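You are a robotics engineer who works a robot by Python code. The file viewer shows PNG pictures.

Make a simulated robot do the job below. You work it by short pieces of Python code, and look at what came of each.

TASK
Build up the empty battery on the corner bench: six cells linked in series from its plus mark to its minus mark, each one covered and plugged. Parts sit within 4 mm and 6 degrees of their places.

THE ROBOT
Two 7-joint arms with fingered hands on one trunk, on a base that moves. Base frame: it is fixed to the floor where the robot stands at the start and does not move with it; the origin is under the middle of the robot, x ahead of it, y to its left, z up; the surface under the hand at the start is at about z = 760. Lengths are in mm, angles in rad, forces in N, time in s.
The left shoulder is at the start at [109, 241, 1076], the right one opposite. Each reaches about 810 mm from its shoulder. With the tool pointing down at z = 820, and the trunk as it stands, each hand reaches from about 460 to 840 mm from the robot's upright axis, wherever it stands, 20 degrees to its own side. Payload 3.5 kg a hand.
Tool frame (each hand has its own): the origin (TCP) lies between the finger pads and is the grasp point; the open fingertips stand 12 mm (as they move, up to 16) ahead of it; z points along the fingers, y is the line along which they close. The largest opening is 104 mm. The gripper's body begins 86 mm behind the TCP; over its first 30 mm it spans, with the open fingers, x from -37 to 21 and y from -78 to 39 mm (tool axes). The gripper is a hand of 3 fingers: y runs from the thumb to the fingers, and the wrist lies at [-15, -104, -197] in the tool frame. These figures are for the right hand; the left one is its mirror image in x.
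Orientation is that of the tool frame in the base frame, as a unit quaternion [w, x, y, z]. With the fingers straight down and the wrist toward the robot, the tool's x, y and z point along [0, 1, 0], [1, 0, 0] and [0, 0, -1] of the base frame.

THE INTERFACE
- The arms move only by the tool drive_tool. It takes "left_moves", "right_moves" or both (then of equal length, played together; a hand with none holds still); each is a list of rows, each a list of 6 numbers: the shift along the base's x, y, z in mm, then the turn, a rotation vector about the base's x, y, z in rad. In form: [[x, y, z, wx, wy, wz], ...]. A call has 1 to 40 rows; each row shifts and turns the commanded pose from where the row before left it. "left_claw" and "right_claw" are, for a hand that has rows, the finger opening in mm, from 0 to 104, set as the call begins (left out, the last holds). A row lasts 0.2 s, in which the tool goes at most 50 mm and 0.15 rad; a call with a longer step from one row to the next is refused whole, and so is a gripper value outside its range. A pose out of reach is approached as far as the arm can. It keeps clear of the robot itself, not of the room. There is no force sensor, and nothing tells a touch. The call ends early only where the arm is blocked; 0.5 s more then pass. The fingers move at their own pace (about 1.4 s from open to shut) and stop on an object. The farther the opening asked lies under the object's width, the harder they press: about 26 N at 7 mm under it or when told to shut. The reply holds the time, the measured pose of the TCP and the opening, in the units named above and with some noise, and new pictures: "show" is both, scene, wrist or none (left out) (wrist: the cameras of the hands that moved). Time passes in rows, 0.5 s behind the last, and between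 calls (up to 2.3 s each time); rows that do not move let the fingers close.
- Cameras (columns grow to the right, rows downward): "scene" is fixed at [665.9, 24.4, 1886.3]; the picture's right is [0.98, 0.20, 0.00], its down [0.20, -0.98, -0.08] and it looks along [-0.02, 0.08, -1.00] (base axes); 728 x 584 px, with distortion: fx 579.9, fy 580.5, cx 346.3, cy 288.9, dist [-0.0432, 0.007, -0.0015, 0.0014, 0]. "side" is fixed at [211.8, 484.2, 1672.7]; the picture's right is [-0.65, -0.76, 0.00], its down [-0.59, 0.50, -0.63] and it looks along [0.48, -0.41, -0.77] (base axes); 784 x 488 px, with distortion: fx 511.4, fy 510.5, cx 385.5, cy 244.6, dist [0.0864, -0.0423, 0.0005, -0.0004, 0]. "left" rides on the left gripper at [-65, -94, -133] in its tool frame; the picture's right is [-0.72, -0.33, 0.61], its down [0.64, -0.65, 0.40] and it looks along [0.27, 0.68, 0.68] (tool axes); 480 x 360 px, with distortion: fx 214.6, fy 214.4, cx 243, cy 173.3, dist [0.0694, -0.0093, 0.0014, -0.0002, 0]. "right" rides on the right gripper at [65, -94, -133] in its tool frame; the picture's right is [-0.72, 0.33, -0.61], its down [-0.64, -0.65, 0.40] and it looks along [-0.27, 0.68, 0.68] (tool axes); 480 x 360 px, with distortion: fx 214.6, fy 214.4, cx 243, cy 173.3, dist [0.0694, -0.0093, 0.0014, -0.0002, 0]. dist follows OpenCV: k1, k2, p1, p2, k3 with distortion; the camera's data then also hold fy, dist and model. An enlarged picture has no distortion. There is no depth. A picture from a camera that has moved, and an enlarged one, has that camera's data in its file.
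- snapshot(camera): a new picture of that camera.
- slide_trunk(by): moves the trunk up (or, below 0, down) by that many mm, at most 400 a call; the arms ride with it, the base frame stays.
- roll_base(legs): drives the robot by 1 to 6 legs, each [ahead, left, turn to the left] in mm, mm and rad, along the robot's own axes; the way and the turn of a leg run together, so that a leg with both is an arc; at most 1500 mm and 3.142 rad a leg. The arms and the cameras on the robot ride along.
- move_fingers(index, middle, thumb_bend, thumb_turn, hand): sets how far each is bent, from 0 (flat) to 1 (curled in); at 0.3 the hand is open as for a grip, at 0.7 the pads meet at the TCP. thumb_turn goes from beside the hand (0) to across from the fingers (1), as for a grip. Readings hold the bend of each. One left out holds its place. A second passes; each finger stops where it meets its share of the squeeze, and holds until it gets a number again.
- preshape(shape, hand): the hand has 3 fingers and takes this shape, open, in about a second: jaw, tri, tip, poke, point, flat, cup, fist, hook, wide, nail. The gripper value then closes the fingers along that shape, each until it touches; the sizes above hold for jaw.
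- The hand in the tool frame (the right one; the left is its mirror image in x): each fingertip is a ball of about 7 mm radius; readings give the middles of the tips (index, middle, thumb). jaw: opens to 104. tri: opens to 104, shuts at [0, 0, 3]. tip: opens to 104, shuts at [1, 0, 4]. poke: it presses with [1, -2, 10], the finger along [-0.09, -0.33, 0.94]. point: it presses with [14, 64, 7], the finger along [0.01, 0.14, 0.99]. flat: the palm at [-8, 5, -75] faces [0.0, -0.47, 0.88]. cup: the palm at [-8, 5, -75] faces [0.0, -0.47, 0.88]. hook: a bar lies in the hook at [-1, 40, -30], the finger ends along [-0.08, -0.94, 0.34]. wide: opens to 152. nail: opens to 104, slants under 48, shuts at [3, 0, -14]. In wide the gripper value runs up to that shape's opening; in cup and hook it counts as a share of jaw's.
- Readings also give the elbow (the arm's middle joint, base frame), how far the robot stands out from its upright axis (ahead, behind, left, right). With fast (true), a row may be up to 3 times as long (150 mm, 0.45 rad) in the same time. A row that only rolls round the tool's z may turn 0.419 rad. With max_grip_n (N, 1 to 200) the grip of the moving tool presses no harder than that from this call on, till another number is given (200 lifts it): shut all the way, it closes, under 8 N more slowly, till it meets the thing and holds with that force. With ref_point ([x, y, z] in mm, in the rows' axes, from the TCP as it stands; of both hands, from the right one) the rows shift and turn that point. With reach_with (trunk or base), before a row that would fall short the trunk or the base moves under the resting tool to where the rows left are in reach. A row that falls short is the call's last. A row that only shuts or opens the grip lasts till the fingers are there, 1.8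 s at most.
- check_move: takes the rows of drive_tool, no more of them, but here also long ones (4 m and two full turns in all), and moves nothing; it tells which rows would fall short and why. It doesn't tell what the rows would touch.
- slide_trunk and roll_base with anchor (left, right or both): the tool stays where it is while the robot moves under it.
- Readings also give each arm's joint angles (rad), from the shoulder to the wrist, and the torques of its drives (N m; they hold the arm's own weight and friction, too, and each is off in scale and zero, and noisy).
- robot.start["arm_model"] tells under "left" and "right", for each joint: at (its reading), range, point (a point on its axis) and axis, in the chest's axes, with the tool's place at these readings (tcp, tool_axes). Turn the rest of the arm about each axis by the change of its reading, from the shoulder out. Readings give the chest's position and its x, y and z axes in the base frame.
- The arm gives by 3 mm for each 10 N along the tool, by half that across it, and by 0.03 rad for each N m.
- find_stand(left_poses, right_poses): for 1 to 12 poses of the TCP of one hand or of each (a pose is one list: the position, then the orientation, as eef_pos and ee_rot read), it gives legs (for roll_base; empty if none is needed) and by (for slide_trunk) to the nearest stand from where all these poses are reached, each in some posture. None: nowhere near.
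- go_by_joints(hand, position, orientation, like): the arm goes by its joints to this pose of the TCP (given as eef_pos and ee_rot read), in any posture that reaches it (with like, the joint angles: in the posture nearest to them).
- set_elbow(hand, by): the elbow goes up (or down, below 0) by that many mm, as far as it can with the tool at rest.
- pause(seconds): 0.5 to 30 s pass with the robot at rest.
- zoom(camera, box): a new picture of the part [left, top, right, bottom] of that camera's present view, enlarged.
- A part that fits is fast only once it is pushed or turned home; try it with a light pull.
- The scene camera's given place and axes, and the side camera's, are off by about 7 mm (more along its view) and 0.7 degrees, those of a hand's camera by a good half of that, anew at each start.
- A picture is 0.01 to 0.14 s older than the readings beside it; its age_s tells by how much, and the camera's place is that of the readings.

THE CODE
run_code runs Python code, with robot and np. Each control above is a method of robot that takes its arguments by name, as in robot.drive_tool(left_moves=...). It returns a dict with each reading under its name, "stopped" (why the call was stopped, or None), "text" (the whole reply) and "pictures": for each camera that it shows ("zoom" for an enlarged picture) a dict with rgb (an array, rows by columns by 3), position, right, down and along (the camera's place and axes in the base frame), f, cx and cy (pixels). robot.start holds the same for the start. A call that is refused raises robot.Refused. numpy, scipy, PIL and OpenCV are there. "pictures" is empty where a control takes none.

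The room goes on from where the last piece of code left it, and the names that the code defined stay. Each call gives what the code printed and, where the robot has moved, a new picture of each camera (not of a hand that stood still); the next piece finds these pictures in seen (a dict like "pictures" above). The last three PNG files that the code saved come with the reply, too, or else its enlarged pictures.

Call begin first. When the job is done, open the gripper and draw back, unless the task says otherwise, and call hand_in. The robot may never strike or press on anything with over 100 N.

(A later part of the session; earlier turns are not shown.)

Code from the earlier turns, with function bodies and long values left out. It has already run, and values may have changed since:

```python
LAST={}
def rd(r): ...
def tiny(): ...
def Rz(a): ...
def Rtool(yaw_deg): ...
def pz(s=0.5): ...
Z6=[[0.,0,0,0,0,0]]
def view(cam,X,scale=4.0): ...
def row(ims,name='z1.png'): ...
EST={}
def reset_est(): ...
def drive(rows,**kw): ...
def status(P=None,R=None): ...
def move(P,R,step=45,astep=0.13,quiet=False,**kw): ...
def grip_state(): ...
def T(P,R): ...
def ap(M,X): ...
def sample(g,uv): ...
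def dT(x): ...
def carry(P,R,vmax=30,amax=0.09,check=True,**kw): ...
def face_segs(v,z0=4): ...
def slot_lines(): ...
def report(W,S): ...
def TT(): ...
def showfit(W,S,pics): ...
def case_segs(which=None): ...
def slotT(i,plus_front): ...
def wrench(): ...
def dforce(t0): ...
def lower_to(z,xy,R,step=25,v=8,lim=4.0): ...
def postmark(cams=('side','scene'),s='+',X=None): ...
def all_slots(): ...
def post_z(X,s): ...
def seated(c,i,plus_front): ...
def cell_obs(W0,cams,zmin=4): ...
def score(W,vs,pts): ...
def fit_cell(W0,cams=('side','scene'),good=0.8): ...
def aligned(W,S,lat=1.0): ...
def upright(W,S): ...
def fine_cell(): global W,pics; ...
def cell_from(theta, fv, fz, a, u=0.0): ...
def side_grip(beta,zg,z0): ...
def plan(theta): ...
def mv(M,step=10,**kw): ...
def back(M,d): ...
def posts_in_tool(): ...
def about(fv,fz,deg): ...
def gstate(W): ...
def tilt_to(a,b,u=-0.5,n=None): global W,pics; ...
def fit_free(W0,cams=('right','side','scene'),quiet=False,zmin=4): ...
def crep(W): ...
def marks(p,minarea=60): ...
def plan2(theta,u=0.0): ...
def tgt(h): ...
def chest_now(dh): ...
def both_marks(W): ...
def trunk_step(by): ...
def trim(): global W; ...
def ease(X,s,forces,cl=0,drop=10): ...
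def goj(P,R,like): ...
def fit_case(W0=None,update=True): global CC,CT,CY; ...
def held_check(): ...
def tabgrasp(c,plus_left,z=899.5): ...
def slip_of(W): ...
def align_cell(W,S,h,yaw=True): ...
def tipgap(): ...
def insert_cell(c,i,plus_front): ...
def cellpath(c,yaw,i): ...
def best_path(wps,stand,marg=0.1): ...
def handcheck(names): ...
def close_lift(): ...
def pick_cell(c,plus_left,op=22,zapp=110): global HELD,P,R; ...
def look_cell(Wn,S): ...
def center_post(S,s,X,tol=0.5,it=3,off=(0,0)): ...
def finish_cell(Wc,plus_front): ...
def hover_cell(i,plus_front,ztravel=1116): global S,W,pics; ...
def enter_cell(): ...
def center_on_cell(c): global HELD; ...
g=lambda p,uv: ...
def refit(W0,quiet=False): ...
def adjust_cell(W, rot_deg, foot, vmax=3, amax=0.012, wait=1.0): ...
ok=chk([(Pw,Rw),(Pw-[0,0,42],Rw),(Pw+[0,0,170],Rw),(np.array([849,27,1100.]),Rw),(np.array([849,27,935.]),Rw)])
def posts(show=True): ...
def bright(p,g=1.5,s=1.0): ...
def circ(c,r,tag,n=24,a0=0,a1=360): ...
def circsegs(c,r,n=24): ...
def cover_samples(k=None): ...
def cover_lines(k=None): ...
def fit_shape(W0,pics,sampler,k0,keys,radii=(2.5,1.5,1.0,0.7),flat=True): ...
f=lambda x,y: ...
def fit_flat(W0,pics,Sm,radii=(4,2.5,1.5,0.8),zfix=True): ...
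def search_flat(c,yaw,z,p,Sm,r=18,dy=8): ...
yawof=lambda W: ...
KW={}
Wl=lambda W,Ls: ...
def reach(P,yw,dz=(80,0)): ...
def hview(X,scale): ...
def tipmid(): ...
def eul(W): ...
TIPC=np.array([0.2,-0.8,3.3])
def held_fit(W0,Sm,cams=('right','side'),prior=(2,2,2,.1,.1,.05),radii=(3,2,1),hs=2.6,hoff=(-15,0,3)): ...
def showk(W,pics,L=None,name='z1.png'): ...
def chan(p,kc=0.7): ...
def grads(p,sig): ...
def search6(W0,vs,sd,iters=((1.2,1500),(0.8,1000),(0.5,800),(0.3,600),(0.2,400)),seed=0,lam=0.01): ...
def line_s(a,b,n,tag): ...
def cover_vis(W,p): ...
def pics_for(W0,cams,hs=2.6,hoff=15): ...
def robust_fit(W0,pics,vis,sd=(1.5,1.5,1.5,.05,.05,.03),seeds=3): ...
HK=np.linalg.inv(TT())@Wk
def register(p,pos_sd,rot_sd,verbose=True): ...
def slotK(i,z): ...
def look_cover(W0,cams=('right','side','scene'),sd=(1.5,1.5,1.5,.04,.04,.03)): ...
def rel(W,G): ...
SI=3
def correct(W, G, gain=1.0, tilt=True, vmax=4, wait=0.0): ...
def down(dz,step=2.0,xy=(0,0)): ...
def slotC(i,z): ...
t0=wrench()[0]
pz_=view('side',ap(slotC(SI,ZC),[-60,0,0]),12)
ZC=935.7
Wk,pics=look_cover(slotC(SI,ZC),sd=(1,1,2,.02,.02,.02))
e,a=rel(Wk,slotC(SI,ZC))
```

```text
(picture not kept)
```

```python
tiny()
def release(up=3.5,op=33,lift=55):
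    down(-up,1.8); drive(Z6*2,right_claw=op); pz(0.5); reset_est(); drive([[0,0,4,0,0,0]]*2+[[0,0,8,0,0,0]]+[[0,0,(lift-16)/2,0,0,0]]*2)
def travel(P,R,zt=1005,vmax=40,**kw):
    P=np.asarray(P,float)
    if EST['P'][2]<zt-3: carry(np.r_[EST['P'][:2],zt],EST['R'],vmax=vmax,**kw)
    carry(np.r_[P[:2],max(zt,P[2])],R,vmax=vmax,amax=0.12,**kw)
    if P[2]<zt-1: carry(P,R,vmax=vmax)
def locate(W0,vis,cams=('scene',),sd=(2,2,1e-3,1e-5,1e-5,.04)):
    pics=pics_for(W0,cams); W,sc=robust_fit(W0,pics,vis,sd=sd); return W,sc,pics
def pick_cover(n,rho,zt=1005,op=38,zg=7.2,lift=True):
    global HK,Wk,pics
    Rg=Rtool(yawof(KW[n])+rho); Pg=ap(KW[n],[0,0,zg])-Rg@TIPC
    travel(Pg+[0,0,50],Rg,zt=zt,right_claw=op,max_grip_n=200); carry(Pg+[0,0,15],Rg,vmax=15,check=False)
    Wh,sc,pics=locate(KW[n],cover_vis,('right',)); d=(Wh-KW[n])[:3,3]; print('hand cam',sc,d.round(2),round(yawof(Wh)-yawof(KW[n]),2))
    if sc[0]<0.45 or np.abs(d).max()>3.5: showk(Wh,pics); raise RuntimeError('cover not where expected')
    Pg=Pg+0.5*d; carry(Pg+[0,0,4],Rg,vmax=5,check=False); move(Pg,Rg,step=2)
    drive(Z6*2,right_claw=10,max_grip_n=4); drive(Z6,max_grip_n=9); pz(0.5); f=np.array(LAST['right_fingertips']); print('gap',(f[0]-f[2]).round(1))
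    if not 31<f[0,1]-f[2,1]<41: raise RuntimeError('grip')
    HK=np.linalg.inv(TT())@KW[n]
    if lift:
        drive([[0,0,4,0,0,0]]*2+[[0,0,8,0,0,0]]*4)
        pics=pics_for(TT()@HK,('right',)); Wk,sc=robust_fit(TT()@HK,pics,cover_vis,sd=(1,1,1,.05,.05,.03)); H2=np.linalg.inv(TT())@Wk; print('held',sc,(H2-HK)[:3,3].round(2),eul(Wk)); HK=H2
        if sc[0]<0.4: showk(Wk,pics); raise RuntimeError('held fit')
def hover_cover(i):
    global Wk,pics,SI
    SI=i; G=slotK(i,973)@np.linalg.inv(HK)
    travel(G[:3,3]+[0,0,18],G[:3,:3],vmax=35); carry(G[:3,3],G[:3,:3],vmax=8,check=False)
    Wk,pics=look_cover(TT()@HK); print(rel(Wk,slotK(i,ZC)))
    for j in range(4):
        Wn=correct(Wk,slotK(i,964),gain=1 if j==0 else 0.6); Wk,pics=look_cover(Wn); e,a=rel(Wk,slotK(i,ZC)); print(e,a)
        if np.hypot(e[0],abs(e[1])+43*abs(np.radians(a[2])))<1.15: return True
    return False
def thread_cover():
    global Wk,pics
    e,a=rel(Wk,slotK(SI,ZC)); dz=e[2]-20
    t0=wrench()[0]; down(dz); f=dforce(t0); Wk,pics=look_cover(T([0,0,-dz],np.eye(3))@Wk); e,a=rel(Wk,slotK(SI,ZC)); print(e,a,f.round(1))
    if not(e[2]<21.7 and max(abs(a[:2]))<2.5): showk(Wk,pics); raise RuntimeError('not on posts')
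    dz=e[2]-7.5; down(dz,3); f=dforce(t0); Wk,pics=look_cover(T([0,0,-dz],np.eye(3))@Wk); print(rel(Wk,slotC(SI,ZC)),f.round(1))
def seat_cover(over=0.4):
    global Wk,pics,t0
    off=rel(slotK(SI,ZC),slotC(SI,ZC))[0]; aim=np.r_[-over*np.sign(off[:2])*(np.abs(off[:2])>0.9),0]
    for j in range(3):
        Wn=correct(Wk,slotC(SI,ZC+6.5)@T(aim,np.eye(3)),gain=0.8); Wk,pics=look_cover(Wn); e,a=rel(Wk,slotC(SI,ZC)); print(e,a)
        if abs(e[0])<0.7 and abs(e[1])+64*abs(np.radians(a[2]))<0.8: break
    t0=wrench()[0]; z=e[2]; down(z-2.5,1.5); f=dforce(t0)
    Wk,pics=look_cover(slotC(SI,ZC+3.5),sd=(1,1,2,.04,.04,.02)); e,a=rel(Wk,slotC(SI,ZC)); print(e,a,f.round(1))
    if e[2]>3.7 or max(abs(a[:2]))>1.6: showk(Wk,pics); print('lip not in'); return False
    down(e[2]+3,1.5); f=dforce(t0)
    Wk,pics=look_cover(slotC(SI,ZC+0.5),sd=(1,1,1.5,.03,.03,.02)); e,a=rel(Wk,slotC(SI,ZC)); print(e,a,f.round(1)); showk(Wk,pics)
    return e[2]<0.7 and max(abs(a[:2]))<1
release(up=4.5)
pick_cover('K2',48)
ok=hover_cover(4); showk(Wk,pics); print(ok)
```

```text
est [ 799.7  279.  1006.1] err [-1.   0.9 -1.1] [-0.17  0.18 -0.06] raw [800.2, 278.6, 1006.6] open 37.0 elbz 1218.1
est [798.8 280.  830.4] err [-0.1 -0.1  0.8] [-0.04 -0.07 -0.13] raw [798.8, 280.1, 830.1] open 37.0 elbz 1121.9
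est [798.8 280.9 796.9] err [-0.1 -0.9 -0.7] [-0.03 -0.05 -0.1 ] raw [798.9, 281.7, 797.6] open 37.0 elbz 1100.6
hand cam [0.59] [ 0.22 -1.23 -0.  ] 0.08
est [799.  279.2 785.1] err [-0.2  0.1  0.1] [-0.02 -0.04  0.07] raw [799.3, 279.1, 784.9] open 37.0 elbz 1096.2
est [798.4 279.6 781.6] err [ 0.4 -0.3 -0.4] [-0.04  0.02  0.12] raw [797.7, 280.1, 782.3] open 37.5 elbz 1092.5
gap [ 1.3 33.  -0.4]
held [0.36] [3.47 0.74 1.42] [ -6.8   -0.95 -15.38]
Traceback (most recent call last):
  File "code128", line 53, in <module>
    pick_cover('K2',48)
    ~~~~~~~~~~^^^^^^^^^
  File "code128", line 24, in pick_cover
    if sc[0]<0.4: showk(Wk,pics); raise RuntimeError('held fit')
                                  ^^^^^^^^^^^^^^^^^^^^^^^^^^^^^^
RuntimeError: held fit
at 671 s; pictures: scene, right, side, tiny.png, z1.png
```

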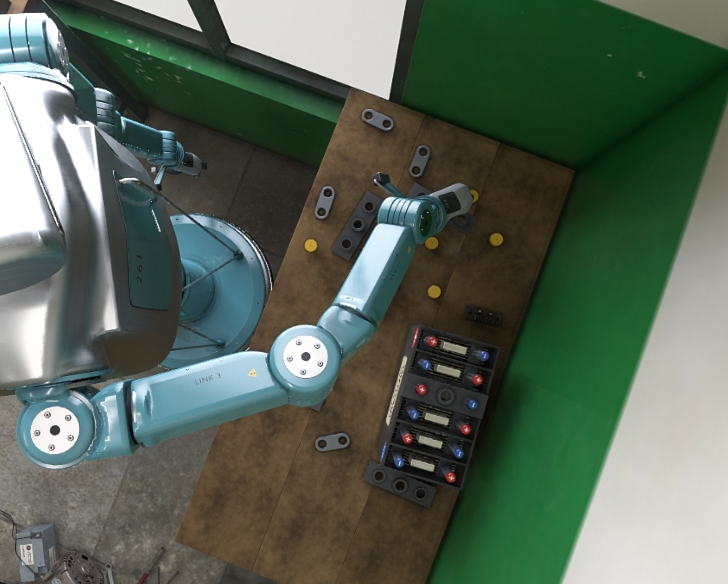

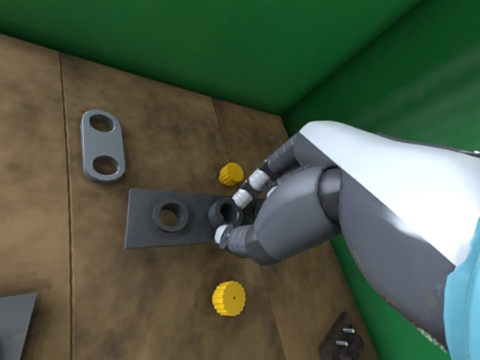

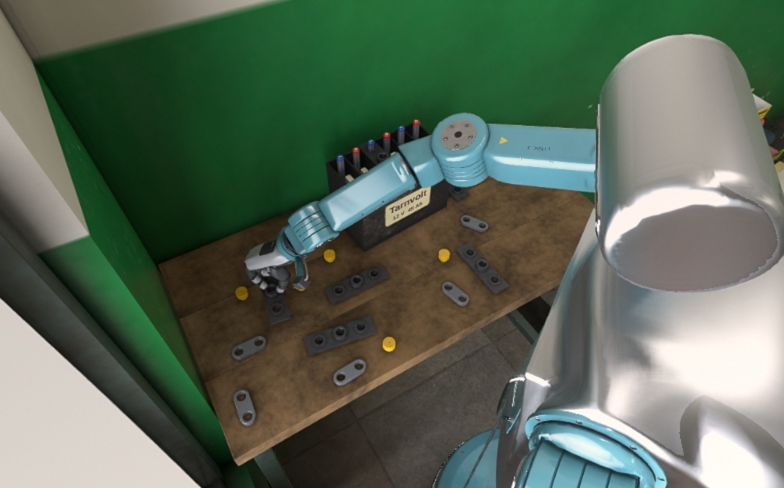

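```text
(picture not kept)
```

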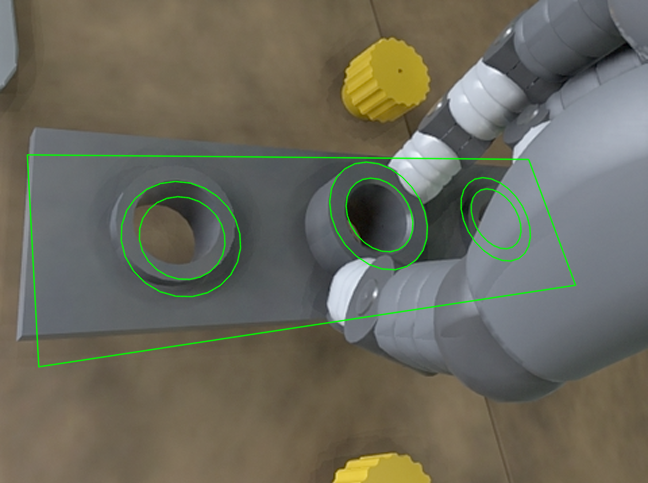

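```python
tiny()
grip_state()
W0=TT()@HK@T([0,0,0],Rz(np.radians(-5)))
pics=pics_for(W0,('right','side'))
for ps_ in ([pics[0]],[pics[1]]):
    Wk,sc=robust_fit(W0,ps_,cover_vis,sd=(3,3,2,.08,.08,.08),seeds=6); print(sc,(np.linalg.inv(TT())@Wk)[:3,3].round(2),Wk[:3,3].round(1),eul(Wk))
showk(Wk,pics)
```

```text
open 22.2 [0.61, 1.0, 0.63, 1.0] [[-0.2, 17.3, 2.7], [-8.3, -1.8, -59.1], [-1.5, -15.7, 3.1]] tq [11.9, 0.59, 4.07, -1.64, -0.14, 0.56, -0.16]
[0.54] [ 3.79  0.52 12.17] [795.9 283.  807.2] [ -2.04  -3.42 -20.08]
[0.65] [ 3.69  1.1  13.07] [796.5 283.3 806.3] [ -1.19  -3.88 -19.9 ]
at 671 s; pictures: tiny.png, z1.png
```

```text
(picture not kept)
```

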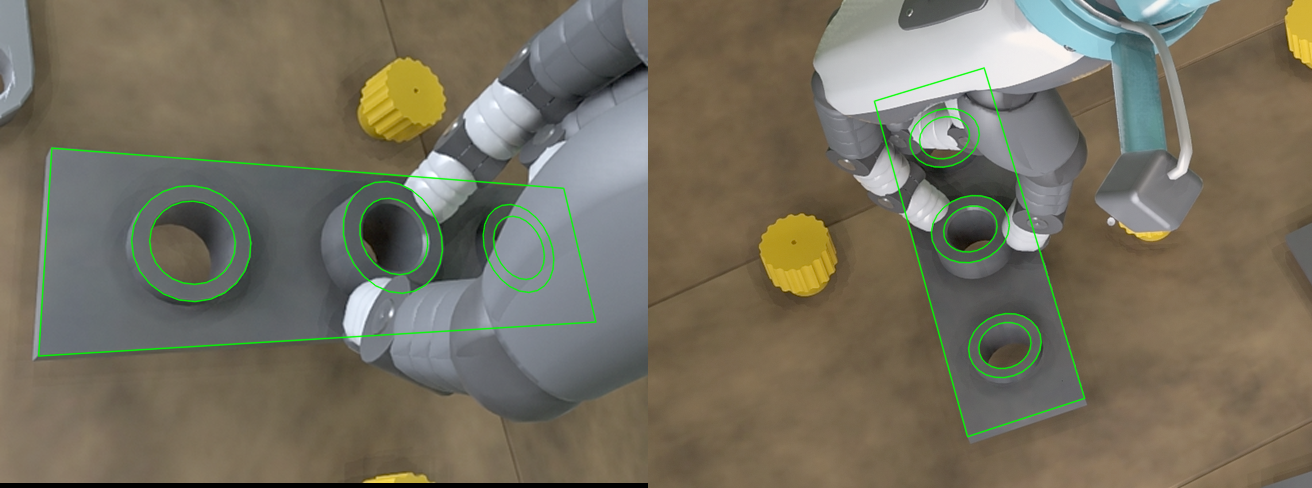

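```python
tiny()
Wn=correct(Wk,KW['K2']@T([0,0,4],np.eye(3)),vmax=8); down(4.5,1.5); drive(Z6*2,right_claw=38); pz(0.5); reset_est()
drive([[0,0,5,0,0,0]]*2+[[0,0,15,0,0,0]]*3)
rd(robot.preshape(shape='tri',hand='right')); drive(Z6,right_claw=38); pz(0.5); grip_state()
Wh,sc,pics=locate(KW['K2'],cover_vis,('side','right'),sd=(3,3,1e-3,1e-5,1e-5,.08)); print(sc,Wh[:3,3],yawof(Wh)); showk(Wh,pics)
```

```text
open 37.3 [0.55, 0.55, 0.56, 1.0] [[9.6, 26.4, 4.0], [-9.3, 25.7, 4.1], [0.0, -26.9, 2.8]] tq [11.75, 0.5, 4.29, -0.61, -0.06, 0.66, -0.11]
[0.82, 0.39] [798.03 278.3  770.7 ] -12.648232010887085
at 681 s; pictures: scene, right, side, tiny.png, z1.png
```

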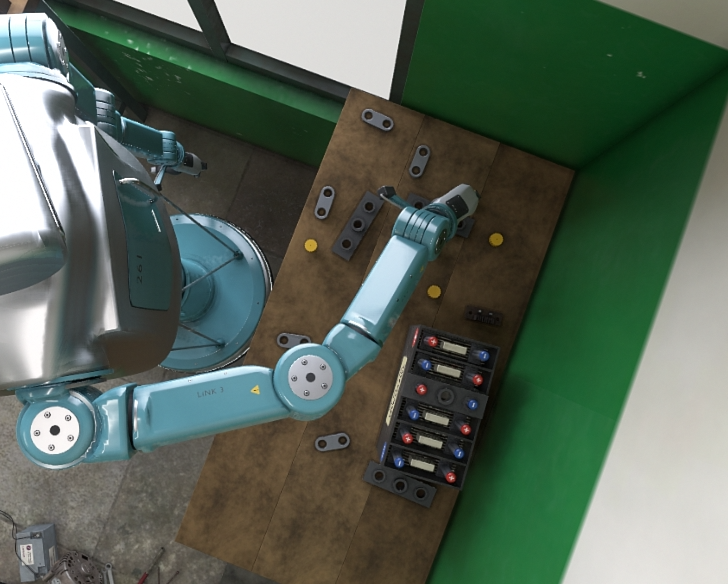

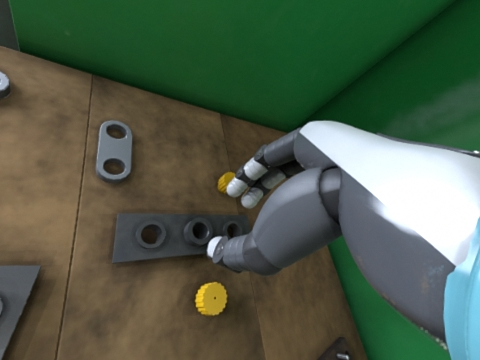

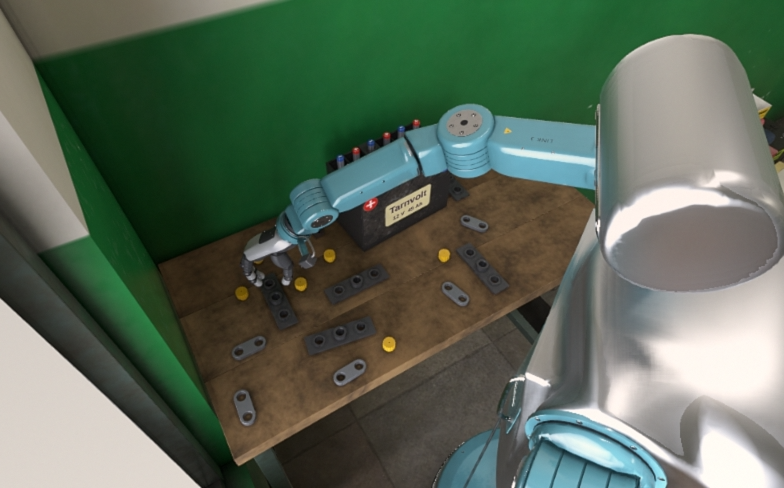

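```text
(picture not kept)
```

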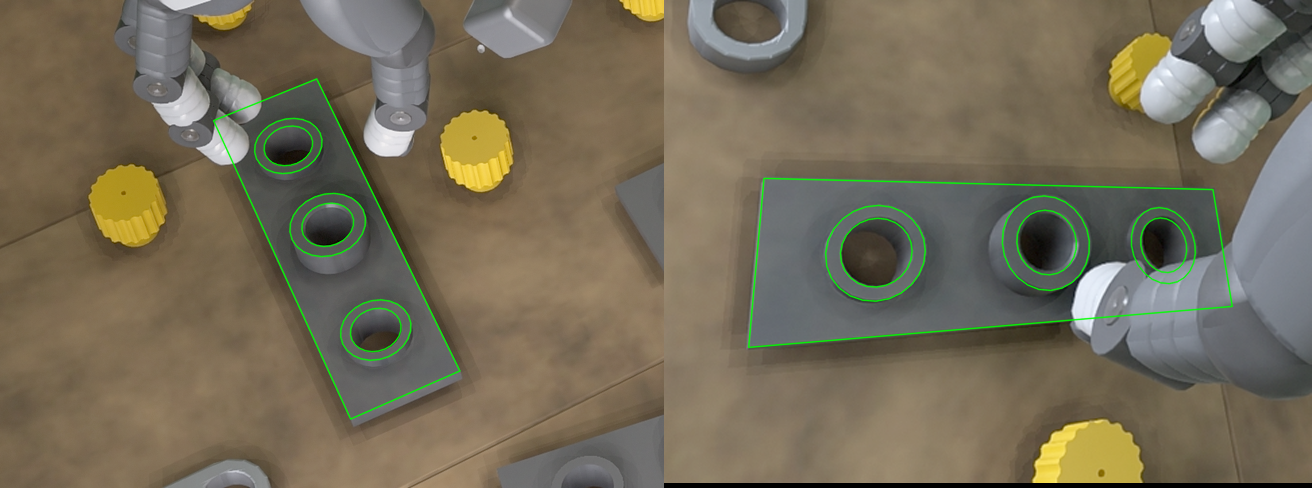

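```python
tiny()
KW['K2']=Wh; TIPC=np.array([0,0.6,3.4]); GF=5
def pick_cover(n,rho,zt=1005,op=36,zg=6.8,lift=True):
    global HK,Wk,pics
    Rg=Rtool(yawof(KW[n])+rho); Pg=ap(KW[n],[0,0,zg])-Rg@TIPC
    travel(Pg+[0,0,50],Rg,zt=zt,right_claw=op,max_grip_n=200); carry(Pg+[0,0,15],Rg,vmax=15,check=False)
    Wh,sc,pics=locate(KW[n],cover_vis,('right',)); d=(Wh-KW[n])[:3,3]; print('hand cam',sc,d.round(2),round(yawof(Wh)-yawof(KW[n]),2))
    if sc[0]<0.4 or np.abs(d).max()>3.5: showk(Wh,pics); raise RuntimeError('cover not where expected')
    Pg=Pg+0.5*d; carry(Pg+[0,0,4],Rg,vmax=5,check=False); t0=wrench()[0]; move(Pg,Rg,step=2); print(dforce(t0).round(1))
    drive(Z6*2,right_claw=10,max_grip_n=GF); pz(0.8); print('gap',round(tipgap(),1),LAST['right_fingertips'])
    if not 28<tipgap()<40: raise RuntimeError('grip')
    HK=np.linalg.inv(TT())@KW[n]
    if lift:
        drive([[0,0,4,0,0,0]]*2+[[0,0,8,0,0,0]]*3)
        pics=pics_for(TT()@HK,('right',)); Wk,sc=robust_fit(TT()@HK,pics,cover_vis,sd=(1.5,1.5,1,.05,.05,.06),seeds=5); H2=np.linalg.inv(TT())@Wk; print('held',sc,(H2-HK)[:3,3].round(2),eul(Wk),LAST['right_fingertips']); HK=H2
        if sc[0]<0.4: showk(Wk,pics); raise RuntimeError('held fit')
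pick_cover('K2',44,zt=830)
pics+=pics_for(Wk,('side',)); showk(Wk,pics)
```

```text
est [797.8 277.9 830.4] err [-0.3  0.   0.5] [ 0.05 -0.03  0.01] raw [798.1, 277.9, 830.0] open 35.6 elbz 1124.0
est [798.3 278.4 796.2] err [-0.8 -0.4 -0.3] [ 0.05 -0.03 -0.04] raw [799.1, 278.8, 796.5] open 35.6 elbz 1098.5
hand cam [0.62] [-0.4   0.22  0.  ] 0.18
est [797.4 277.7 784.2] err [-0.   0.4  0.7] [ 0.04 -0.02 -0.03] raw [797.4, 277.2, 783.3] open 35.6 elbz 1089.3
est [796.7 278.8 783.8] err [ 0.6 -0.7 -2.9] [ 0.14 -0.21 -0.08] raw [796.7, 278.8, 783.8] open 35.5 elbz 1088.5
[ 0.3  0.5 -3.2]
gap 34.0 [[7.7, 16.7, 4.3], [-7.6, 18.2, 3.3], [0.1, -16.5, 3.1]]
held [0.56] [ 0.01 -1.56 -0.98] [  0.46   1.72 -13.37] [[8.6, 15.6, 4.0], [-8.4, 16.9, 4.5], [0.3, -18.3, 3.1]]
at 689 s; pictures: scene, right, side, tiny.png, z1.png
```

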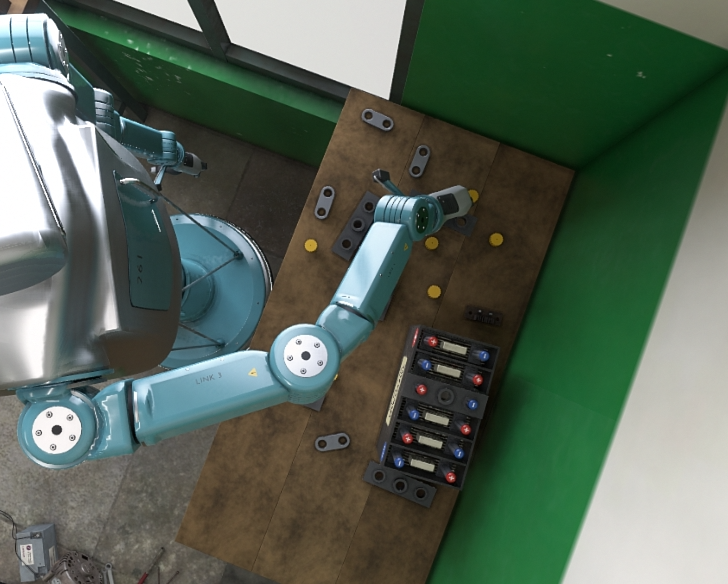

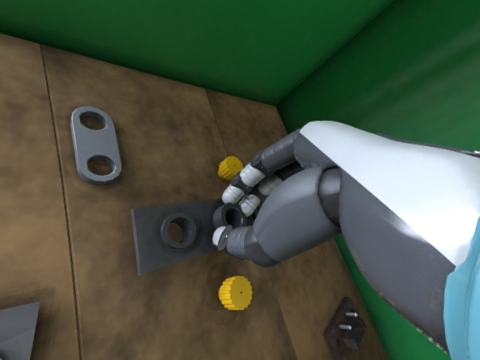

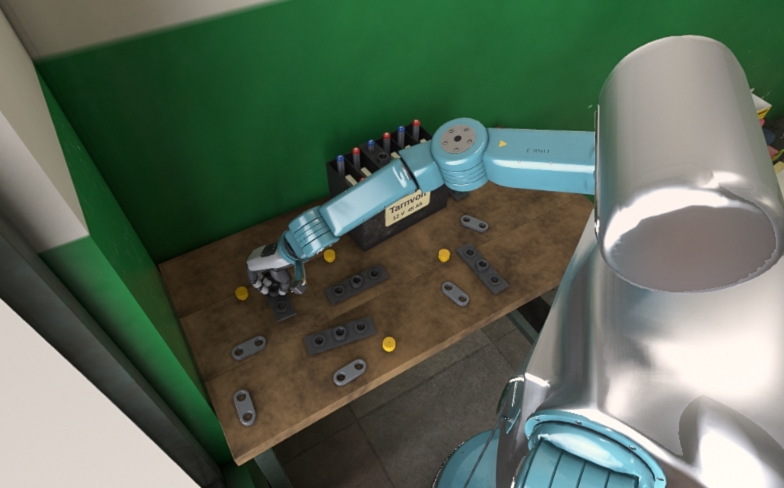

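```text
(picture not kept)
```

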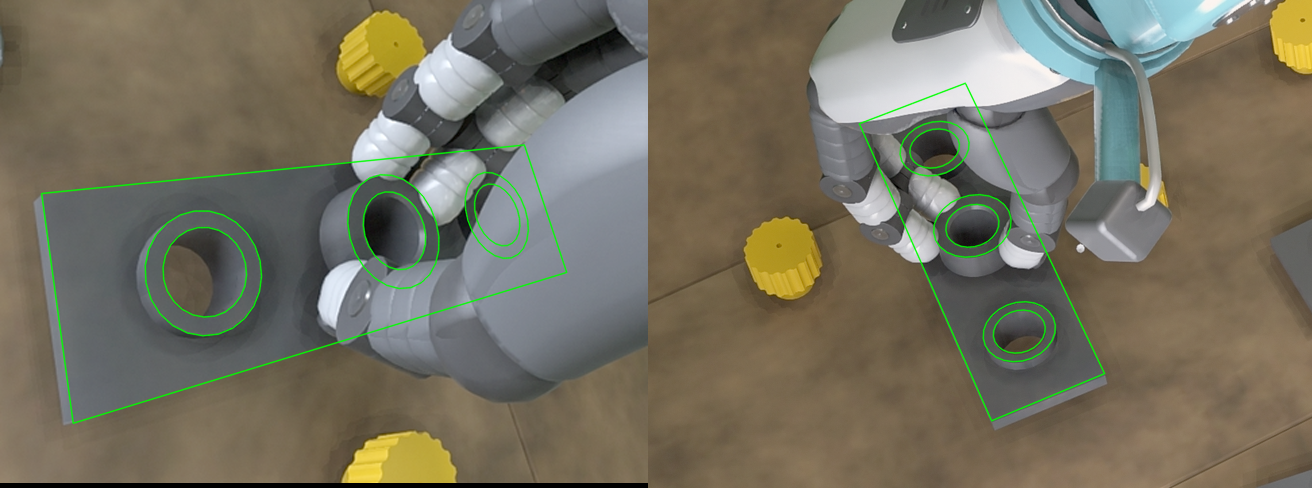

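```python
tiny()
ok=hover_cover(4); showk(Wk,pics); print(ok,LAST['right_fingertips'])
if ok: thread_cover(); showk(Wk,pics)
```

```text
est [ 798.   278.2 1004.9] err [-1.2  0.5  0.1] [-0.46 -0.05  0.  ] raw [798.6, 277.9, 1004.8] open 19.4 elbz 1210.1
est [ 836.7  -92.5 1004.5] err [1.2 1.  0.5] [0.09 0.13 0.16] raw [836.2, -93.0, 1004.3] open 19.9 elbz 1197.4
est [ 838.   -91.2 1002.8] err [-0.1 -0.4  0.3] [0.06 0.09 0.11] raw [838.2, -90.8, 1002.5] open 21.0 elbz 1195.7
est [837.5 -91.1 984.8] err [ 0.4 -0.5  0.3] [0.05 0.08 0.1 ] raw [836.9, -90.4, 984.3] open 21.0 elbz 1190.1
  reg n 5 shift [-0.7  0.4  0.4] res 0.09;  reg n 7 shift [ 0.3 -0.5 -0.3] res 0.15;  reg n 4 shift [ 0.  0. -0.] res 0.04; sc [0.51, 0.61, 0.44]
(array([-0.44, -0.07, 37.98]), array([-1.43, -2.15, -1.47]))
  reg n 5 shift [-0.1  0.2  1.6] res 1.28;  reg n 8 shift [ 0.4 -0.6 -0.4] res 0.16;  reg n 4 shift [0.1 0.  0.1] res 0.04; sc [0.52, 0.66, 0.47]
[ 0.73  0.35 28.48] [-0.6  -0.61  0.97]
  reg n 5 shift [ 0.3 -0.1  1.4] res 1.12;  reg n 8 shift [ 0.4 -0.6 -0.4] res 0.15;  reg n 4 shift [-0.  0. -0.] res 0.03; sc [0.56, 0.65, 0.42]
[ 0.58  0.07 28.64] [0.27 0.35 1.11]
True [[8.6, 15.6, 4.0], [-8.0, 17.0, 2.9], [-0.1, -16.8, 2.4]]
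  reg n 5 shift [0.2 0.6 0.5] res 0.13;  reg n 9 shift [ 0.4 -0.7 -0.4] res 0.20;  reg n 5 shift [-0. -0. -0.] res 0.05; sc [0.53, 0.66, 0.43]
[ 0.75  0.17 18.95] [-0.03  0.41  1.03] [-0.5 -0.1 -0.5]
  reg n 4 shift [ 0.   0.6 -0.2] res 0.07;  reg n 10 shift [ 0.4 -0.7 -0.5] res 0.18;  reg n 5 shift [ 0.  -0.1  0. ] res 0.08; sc [0.47, 0.61, 0.38]
(array([ 1.  , -1.5 ,  6.48]), array([-0.02,  0.33,  1.19])) [-0.5 -0.7 -0.3]
at 701 s; pictures: scene, right, side, tiny.png, z1.png
```

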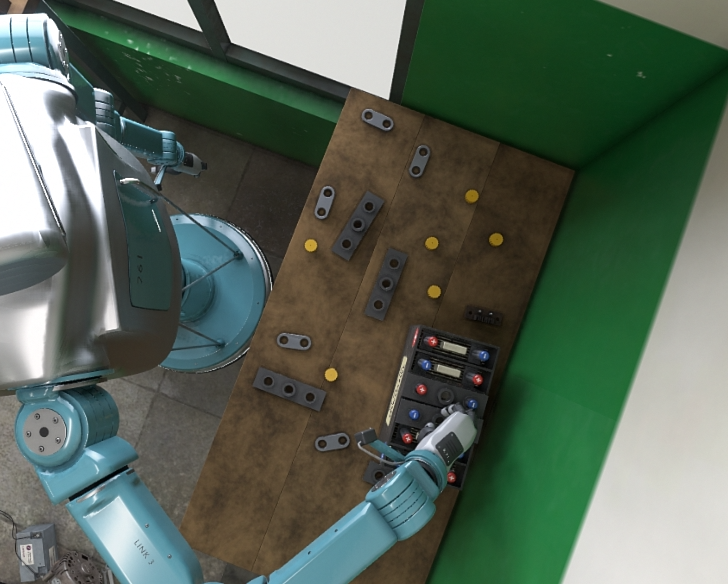

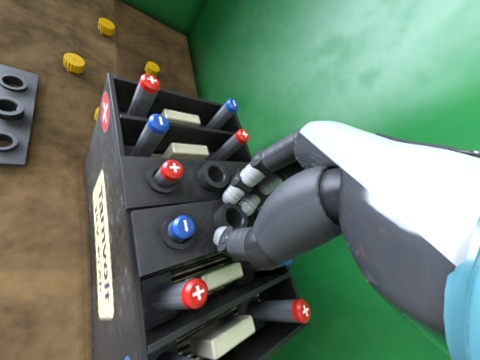

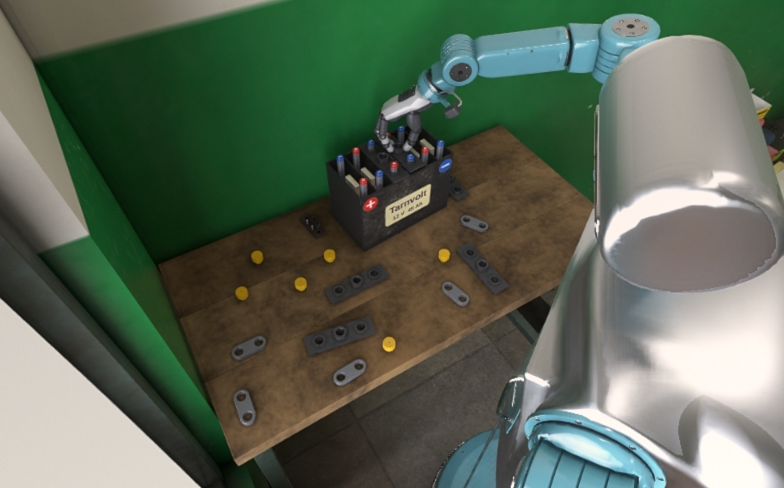

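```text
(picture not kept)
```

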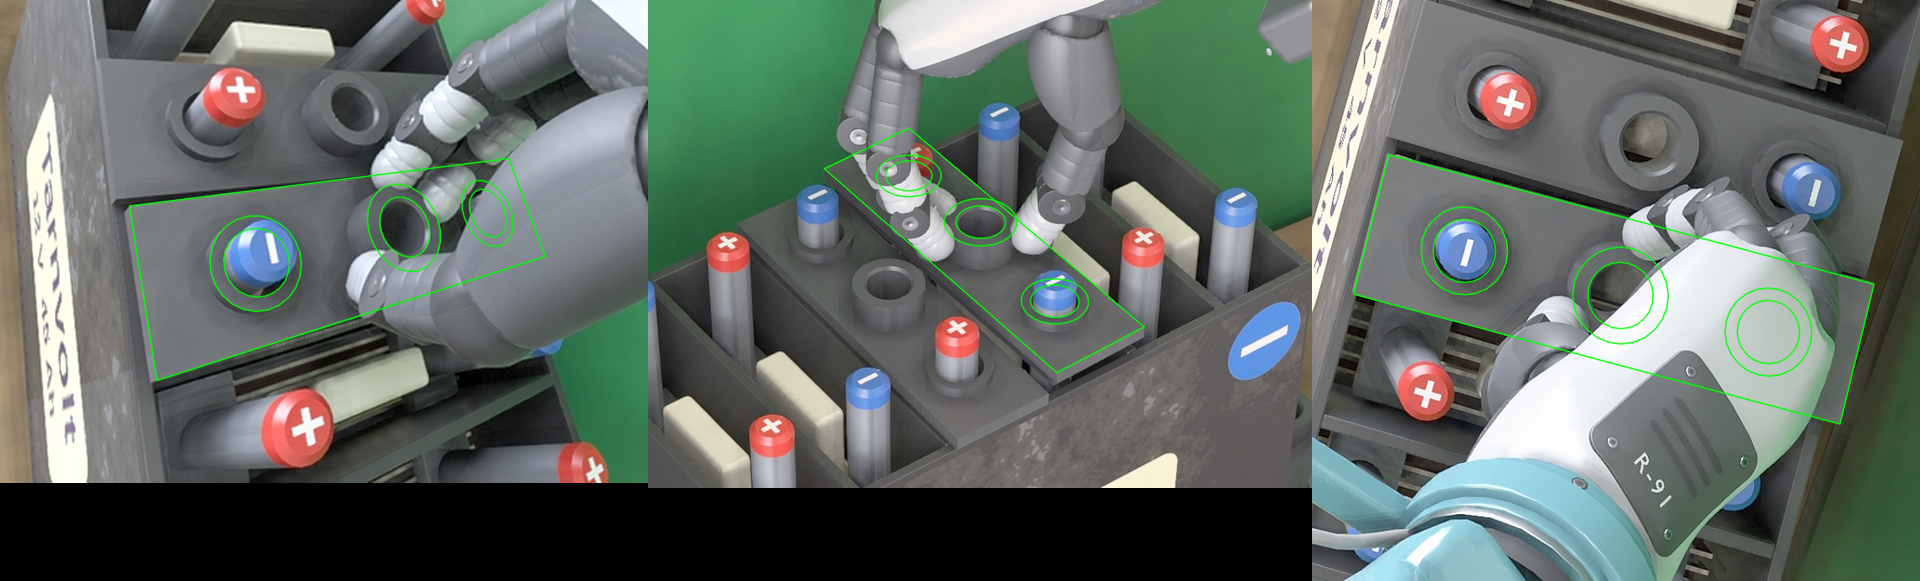

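```python
tiny()
ok=seat_cover(over=0.0); print(ok,LAST['right_fingertips'])
```

```text
reg n 4 shift [-0.3 -0.2  0.7] res 0.12;  reg n 10 shift [ 0.3 -0.7 -0.3] res 0.20;  reg n 5 shift [-0.  -0.1  0. ] res 0.07; sc [0.46, 0.6, 0.42]
[-0.16 -0.32  7.19] [-0.52 -0.7   0.09]
  reg n 4 shift [-0.1 -0.2  0.9] res 0.14;  reg n 10 shift [ 0.4 -0.7 -0.3] res 0.20;  reg n 5 shift [-0.  -0.1 -0. ] res 0.06; sc [0.44, 0.54, 0.42]
[-0.14 -0.38  2.95] [-0.32 -1.49  0.02] [ 0.6 -1.7 -0.1]
  reg n 4 shift [-0.5  1.2  0.3] res 0.13;  reg n 10 shift [ 0.4 -0.7 -0.4] res 0.23;  reg n 5 shift [-0.  -0.1  0. ] res 0.06; sc [0.44, 0.5, 0.46]
[-0.03 -0.23  0.16] [ 0.14 -0.05  0.06] [ 0.8 -0.3 -4. ]
True [[8.6, 15.6, 4.0], [-8.0, 17.0, 2.9], [0.6, -17.5, 2.7]]
at 704 s; pictures: scene, right, side, tiny.png, z1.png
```

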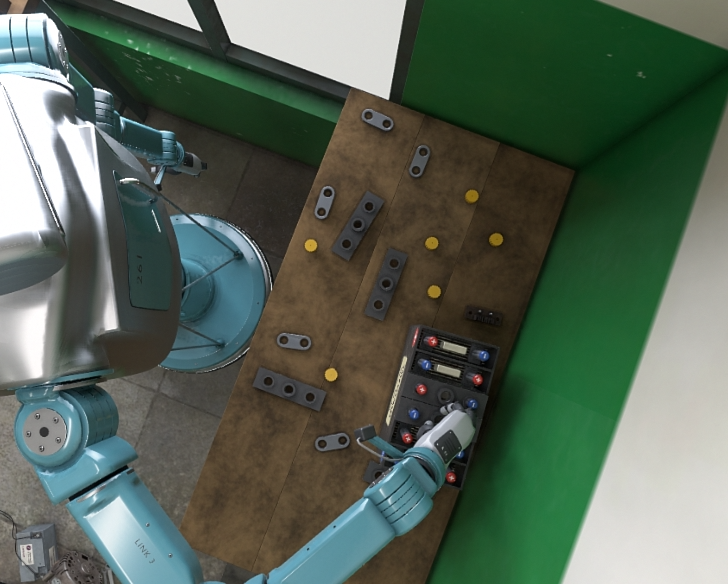

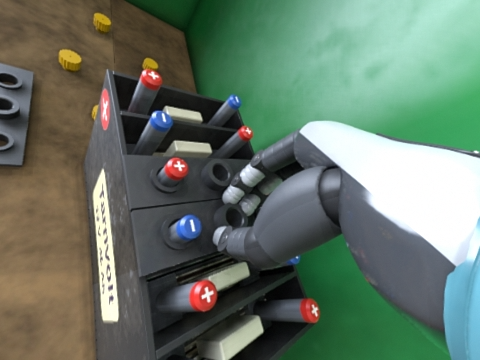

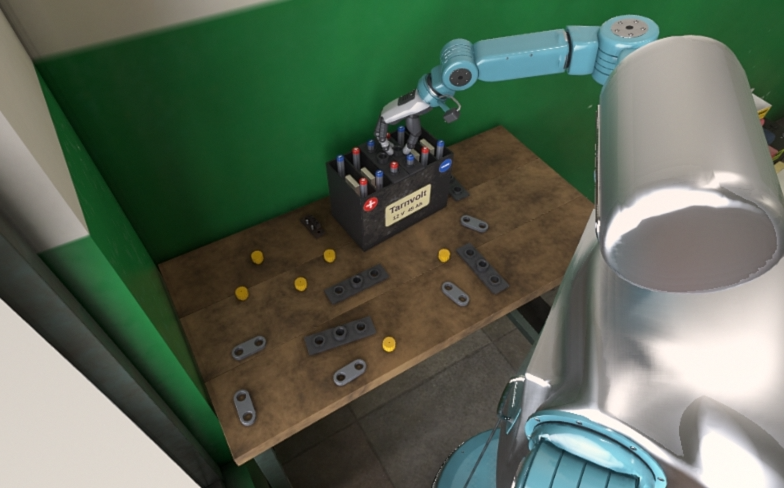

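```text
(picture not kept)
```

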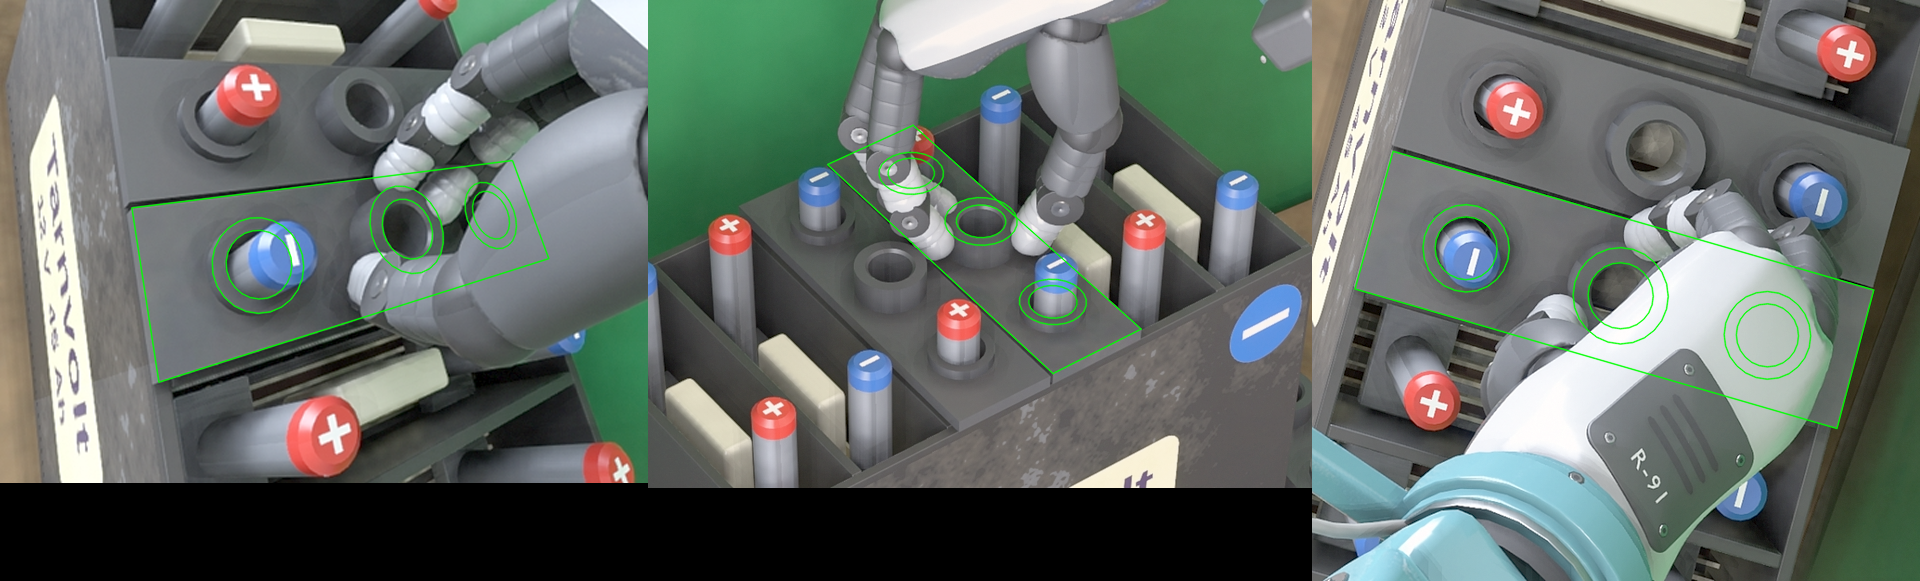

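```python
tiny()
release(up=2.5,op=29)
pick_cover('K4',90,zg=7.8)
ok=hover_cover(5); showk(Wk,pics); print(ok,LAST['right_fingertips'])
if ok: thread_cover(); showk(Wk,pics)
```

```text
est [ 722.7  126.3 1003.9] err [-0.7 -0.4  1.1] [-0.18 -0.15 -0.2 ] raw [723.0, 126.5, 1003.4] open 35.7 elbz 1188.5
est [721.8 126.  832. ] err [ 0.1 -0.1 -0.1] [ 0.12  0.1  -0.09] raw [721.8, 126.0, 832.0] open 35.7 elbz 1099.6
est [715.8 123.5 800.5] err [ 6.1  2.4 -3.6] [ 2.3  -0.61 -2.25] raw [715.8, 123.5, 800.5] open 35.7 elbz 1084.2
hand cam [0.45] [ 2.04  1.19 -0.  ] 0.01
est [712.9 122.8 795.6] err [10.   3.7 -9.7] [ 2.5  -0.3  -2.16] raw [712.9, 122.8, 795.6] open 35.7 elbz 1082.4
est [715.4 122.5 794. ] err [  7.5   4.  -12.1] [ 2.92 -0.1  -2.  ] raw [715.4, 122.5, 794.0] open 35.7 elbz 1079.6
[ 0.2 -0.1 -0.7]
gap 25.7 [[8.2, 12.1, 3.8], [-8.5, 13.1, 3.9], [0.1, -13.1, 3.3]]
Traceback (most recent call last):
  File "code134", line 3, in <module>
    pick_cover('K4',90,zg=7.8)
    ~~~~~~~~~~^^^^^^^^^^^^^^^^
  File "code131", line 11, in pick_cover
    if not 28<tipgap()<40: raise RuntimeError('grip')
                           ^^^^^^^^^^^^^^^^^^^^^^^^^^
RuntimeError: grip
at 721 s; pictures: scene, right, side, tiny.png
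```

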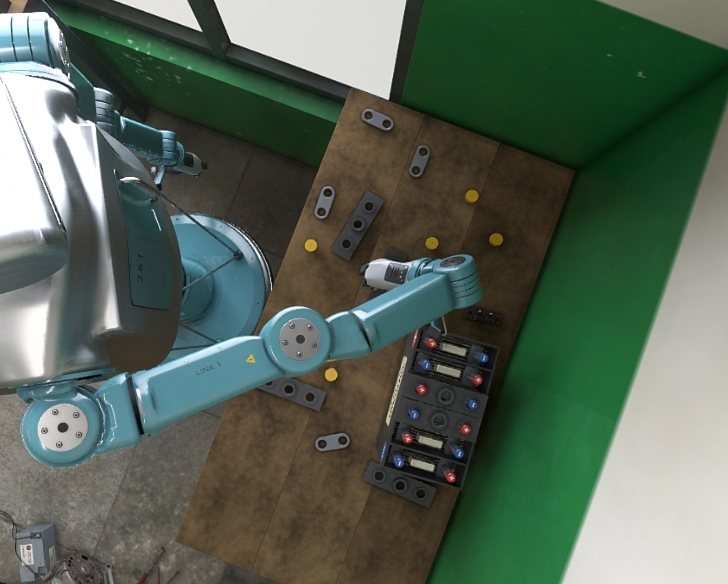

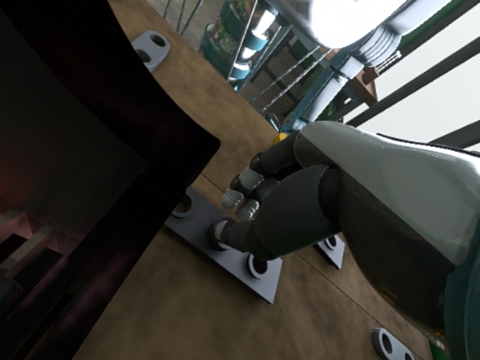

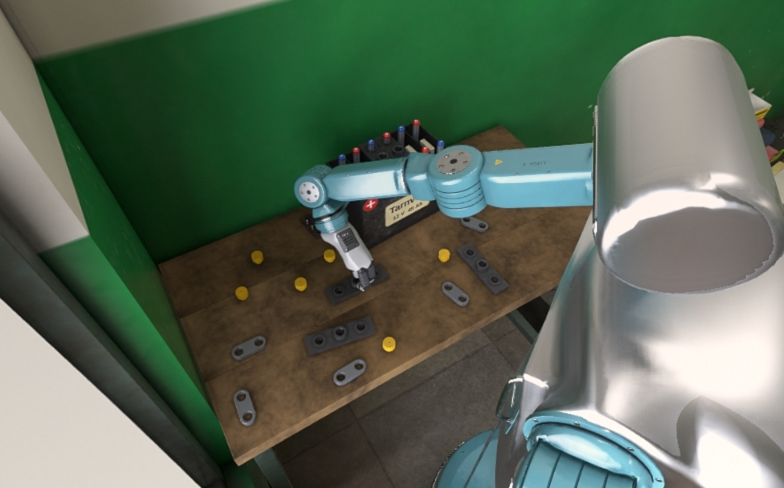

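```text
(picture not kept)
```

```python
tiny()
print(wrench()[0])
reset_est(); drive([[0,0,8,0,0,0]]*4+[[0,0,25,0,0,0]]*2); pz(0.5); reset_est(); status(); print(wrench()[0], eul(TT()))
carry(np.r_[EST['P'][:2],1010],EST['R'],vmax=35)
for yw in (110,50,-10): carry([700,130,1010],Rtool(yw),vmax=40,amax=0.14)
print(LAST['right_joint angles'])
fit_case(); pics=posts(); row([pics[0],pics[2]])
```

```text
[ 6.    5.8   1.12 -4.29  0.67 -0.3   0.61]
est [725.6 126.7 868.9] raw [725.6, 126.7, 868.9] open 9.4 elbz 1113.1
[11.65  1.09  3.5   0.16  0.52 -0.25 -0.11] [-179.79    2.63 -102.01]
est [ 725.2  127.1 1010.4] err [ 0.4 -0.4 -0.4] [0. 0. 0.] raw [725.1, 127.3, 1010.5] open 9.4 elbz 1184.7
est [ 700.8  129.2 1009. ] err [-0.8  0.8  1. ] [ 0.01 -0.08  0.21] raw [701.2, 128.9, 1008.5] open 9.4 elbz 1184.0
est [ 698.8  130.9 1009.2] err [ 1.2 -0.9  0.8] [-0.25  0.01  0.09] raw [698.2, 131.3, 1008.8] open 9.4 elbz 1223.5
est [ 700.1  129.9 1010.9] err [-0.1  0.1 -0.9] [-0.16  0.07 -0.24] raw [700.2, 129.9, 1011.3] open 9.4 elbz 1238.5
[1.962, 0.4, -1.735, 1.923, 1.176, -1.714, 2.012]
case score 0.30 moved [-0.14 -0.04 -0.  ] 0.08
[839.82 -71.79 930.4 ] -5.094101164436181
1 ['+ [-2.45  1.17]', '- [-2.46  1.25]']
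2 ['- [-2.06  0.25]', '+ [-2.11  0.37]']
3 ['+ [0.88 0.41]', '- [ 0.85 -0.23]']
4 ['- [ 0.33 -1.64]', '+ [ 0.29 -1.55]']
5 ['+ [ 0.18 -0.96]', '- [ 0.1  -1.18]']
6 ['- [-2.31 -1.4 ]', '+ [-2.41 -1.36]']
at 732 s; pictures: scene, right, side, tiny.png, z1.png
```

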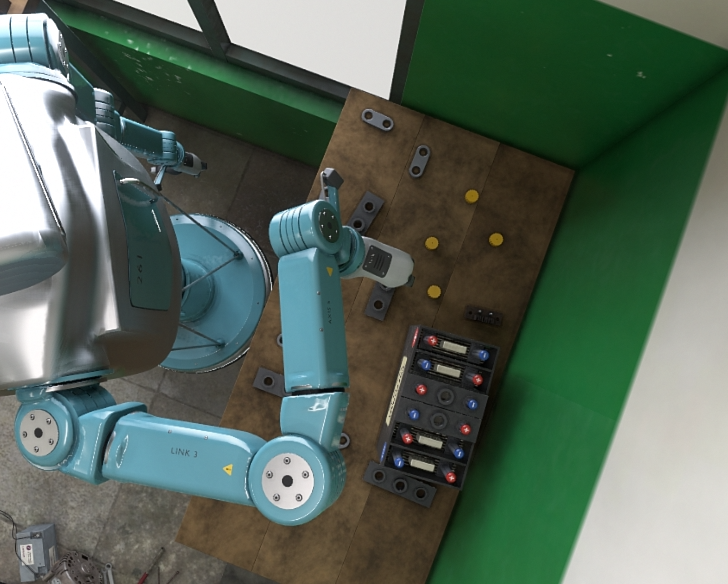

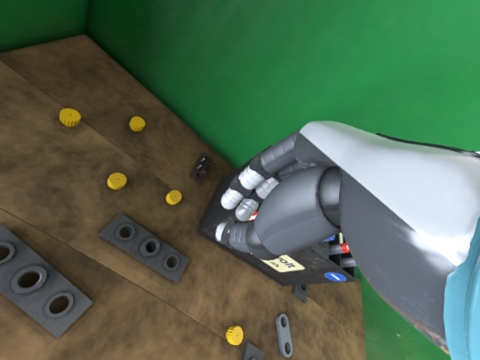

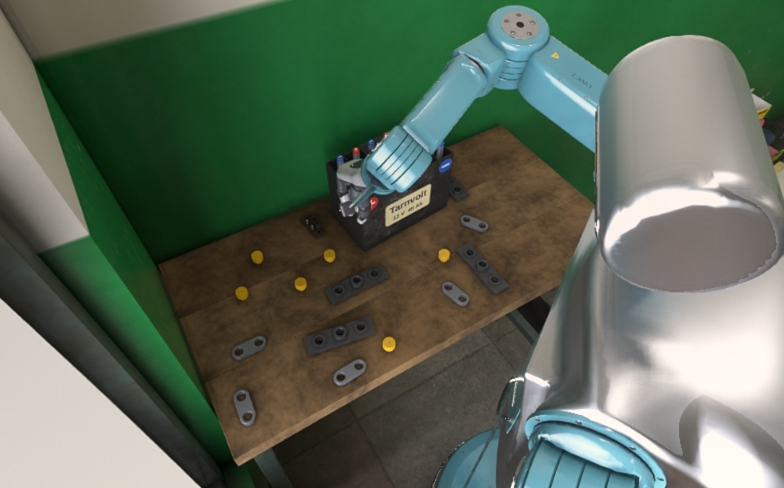

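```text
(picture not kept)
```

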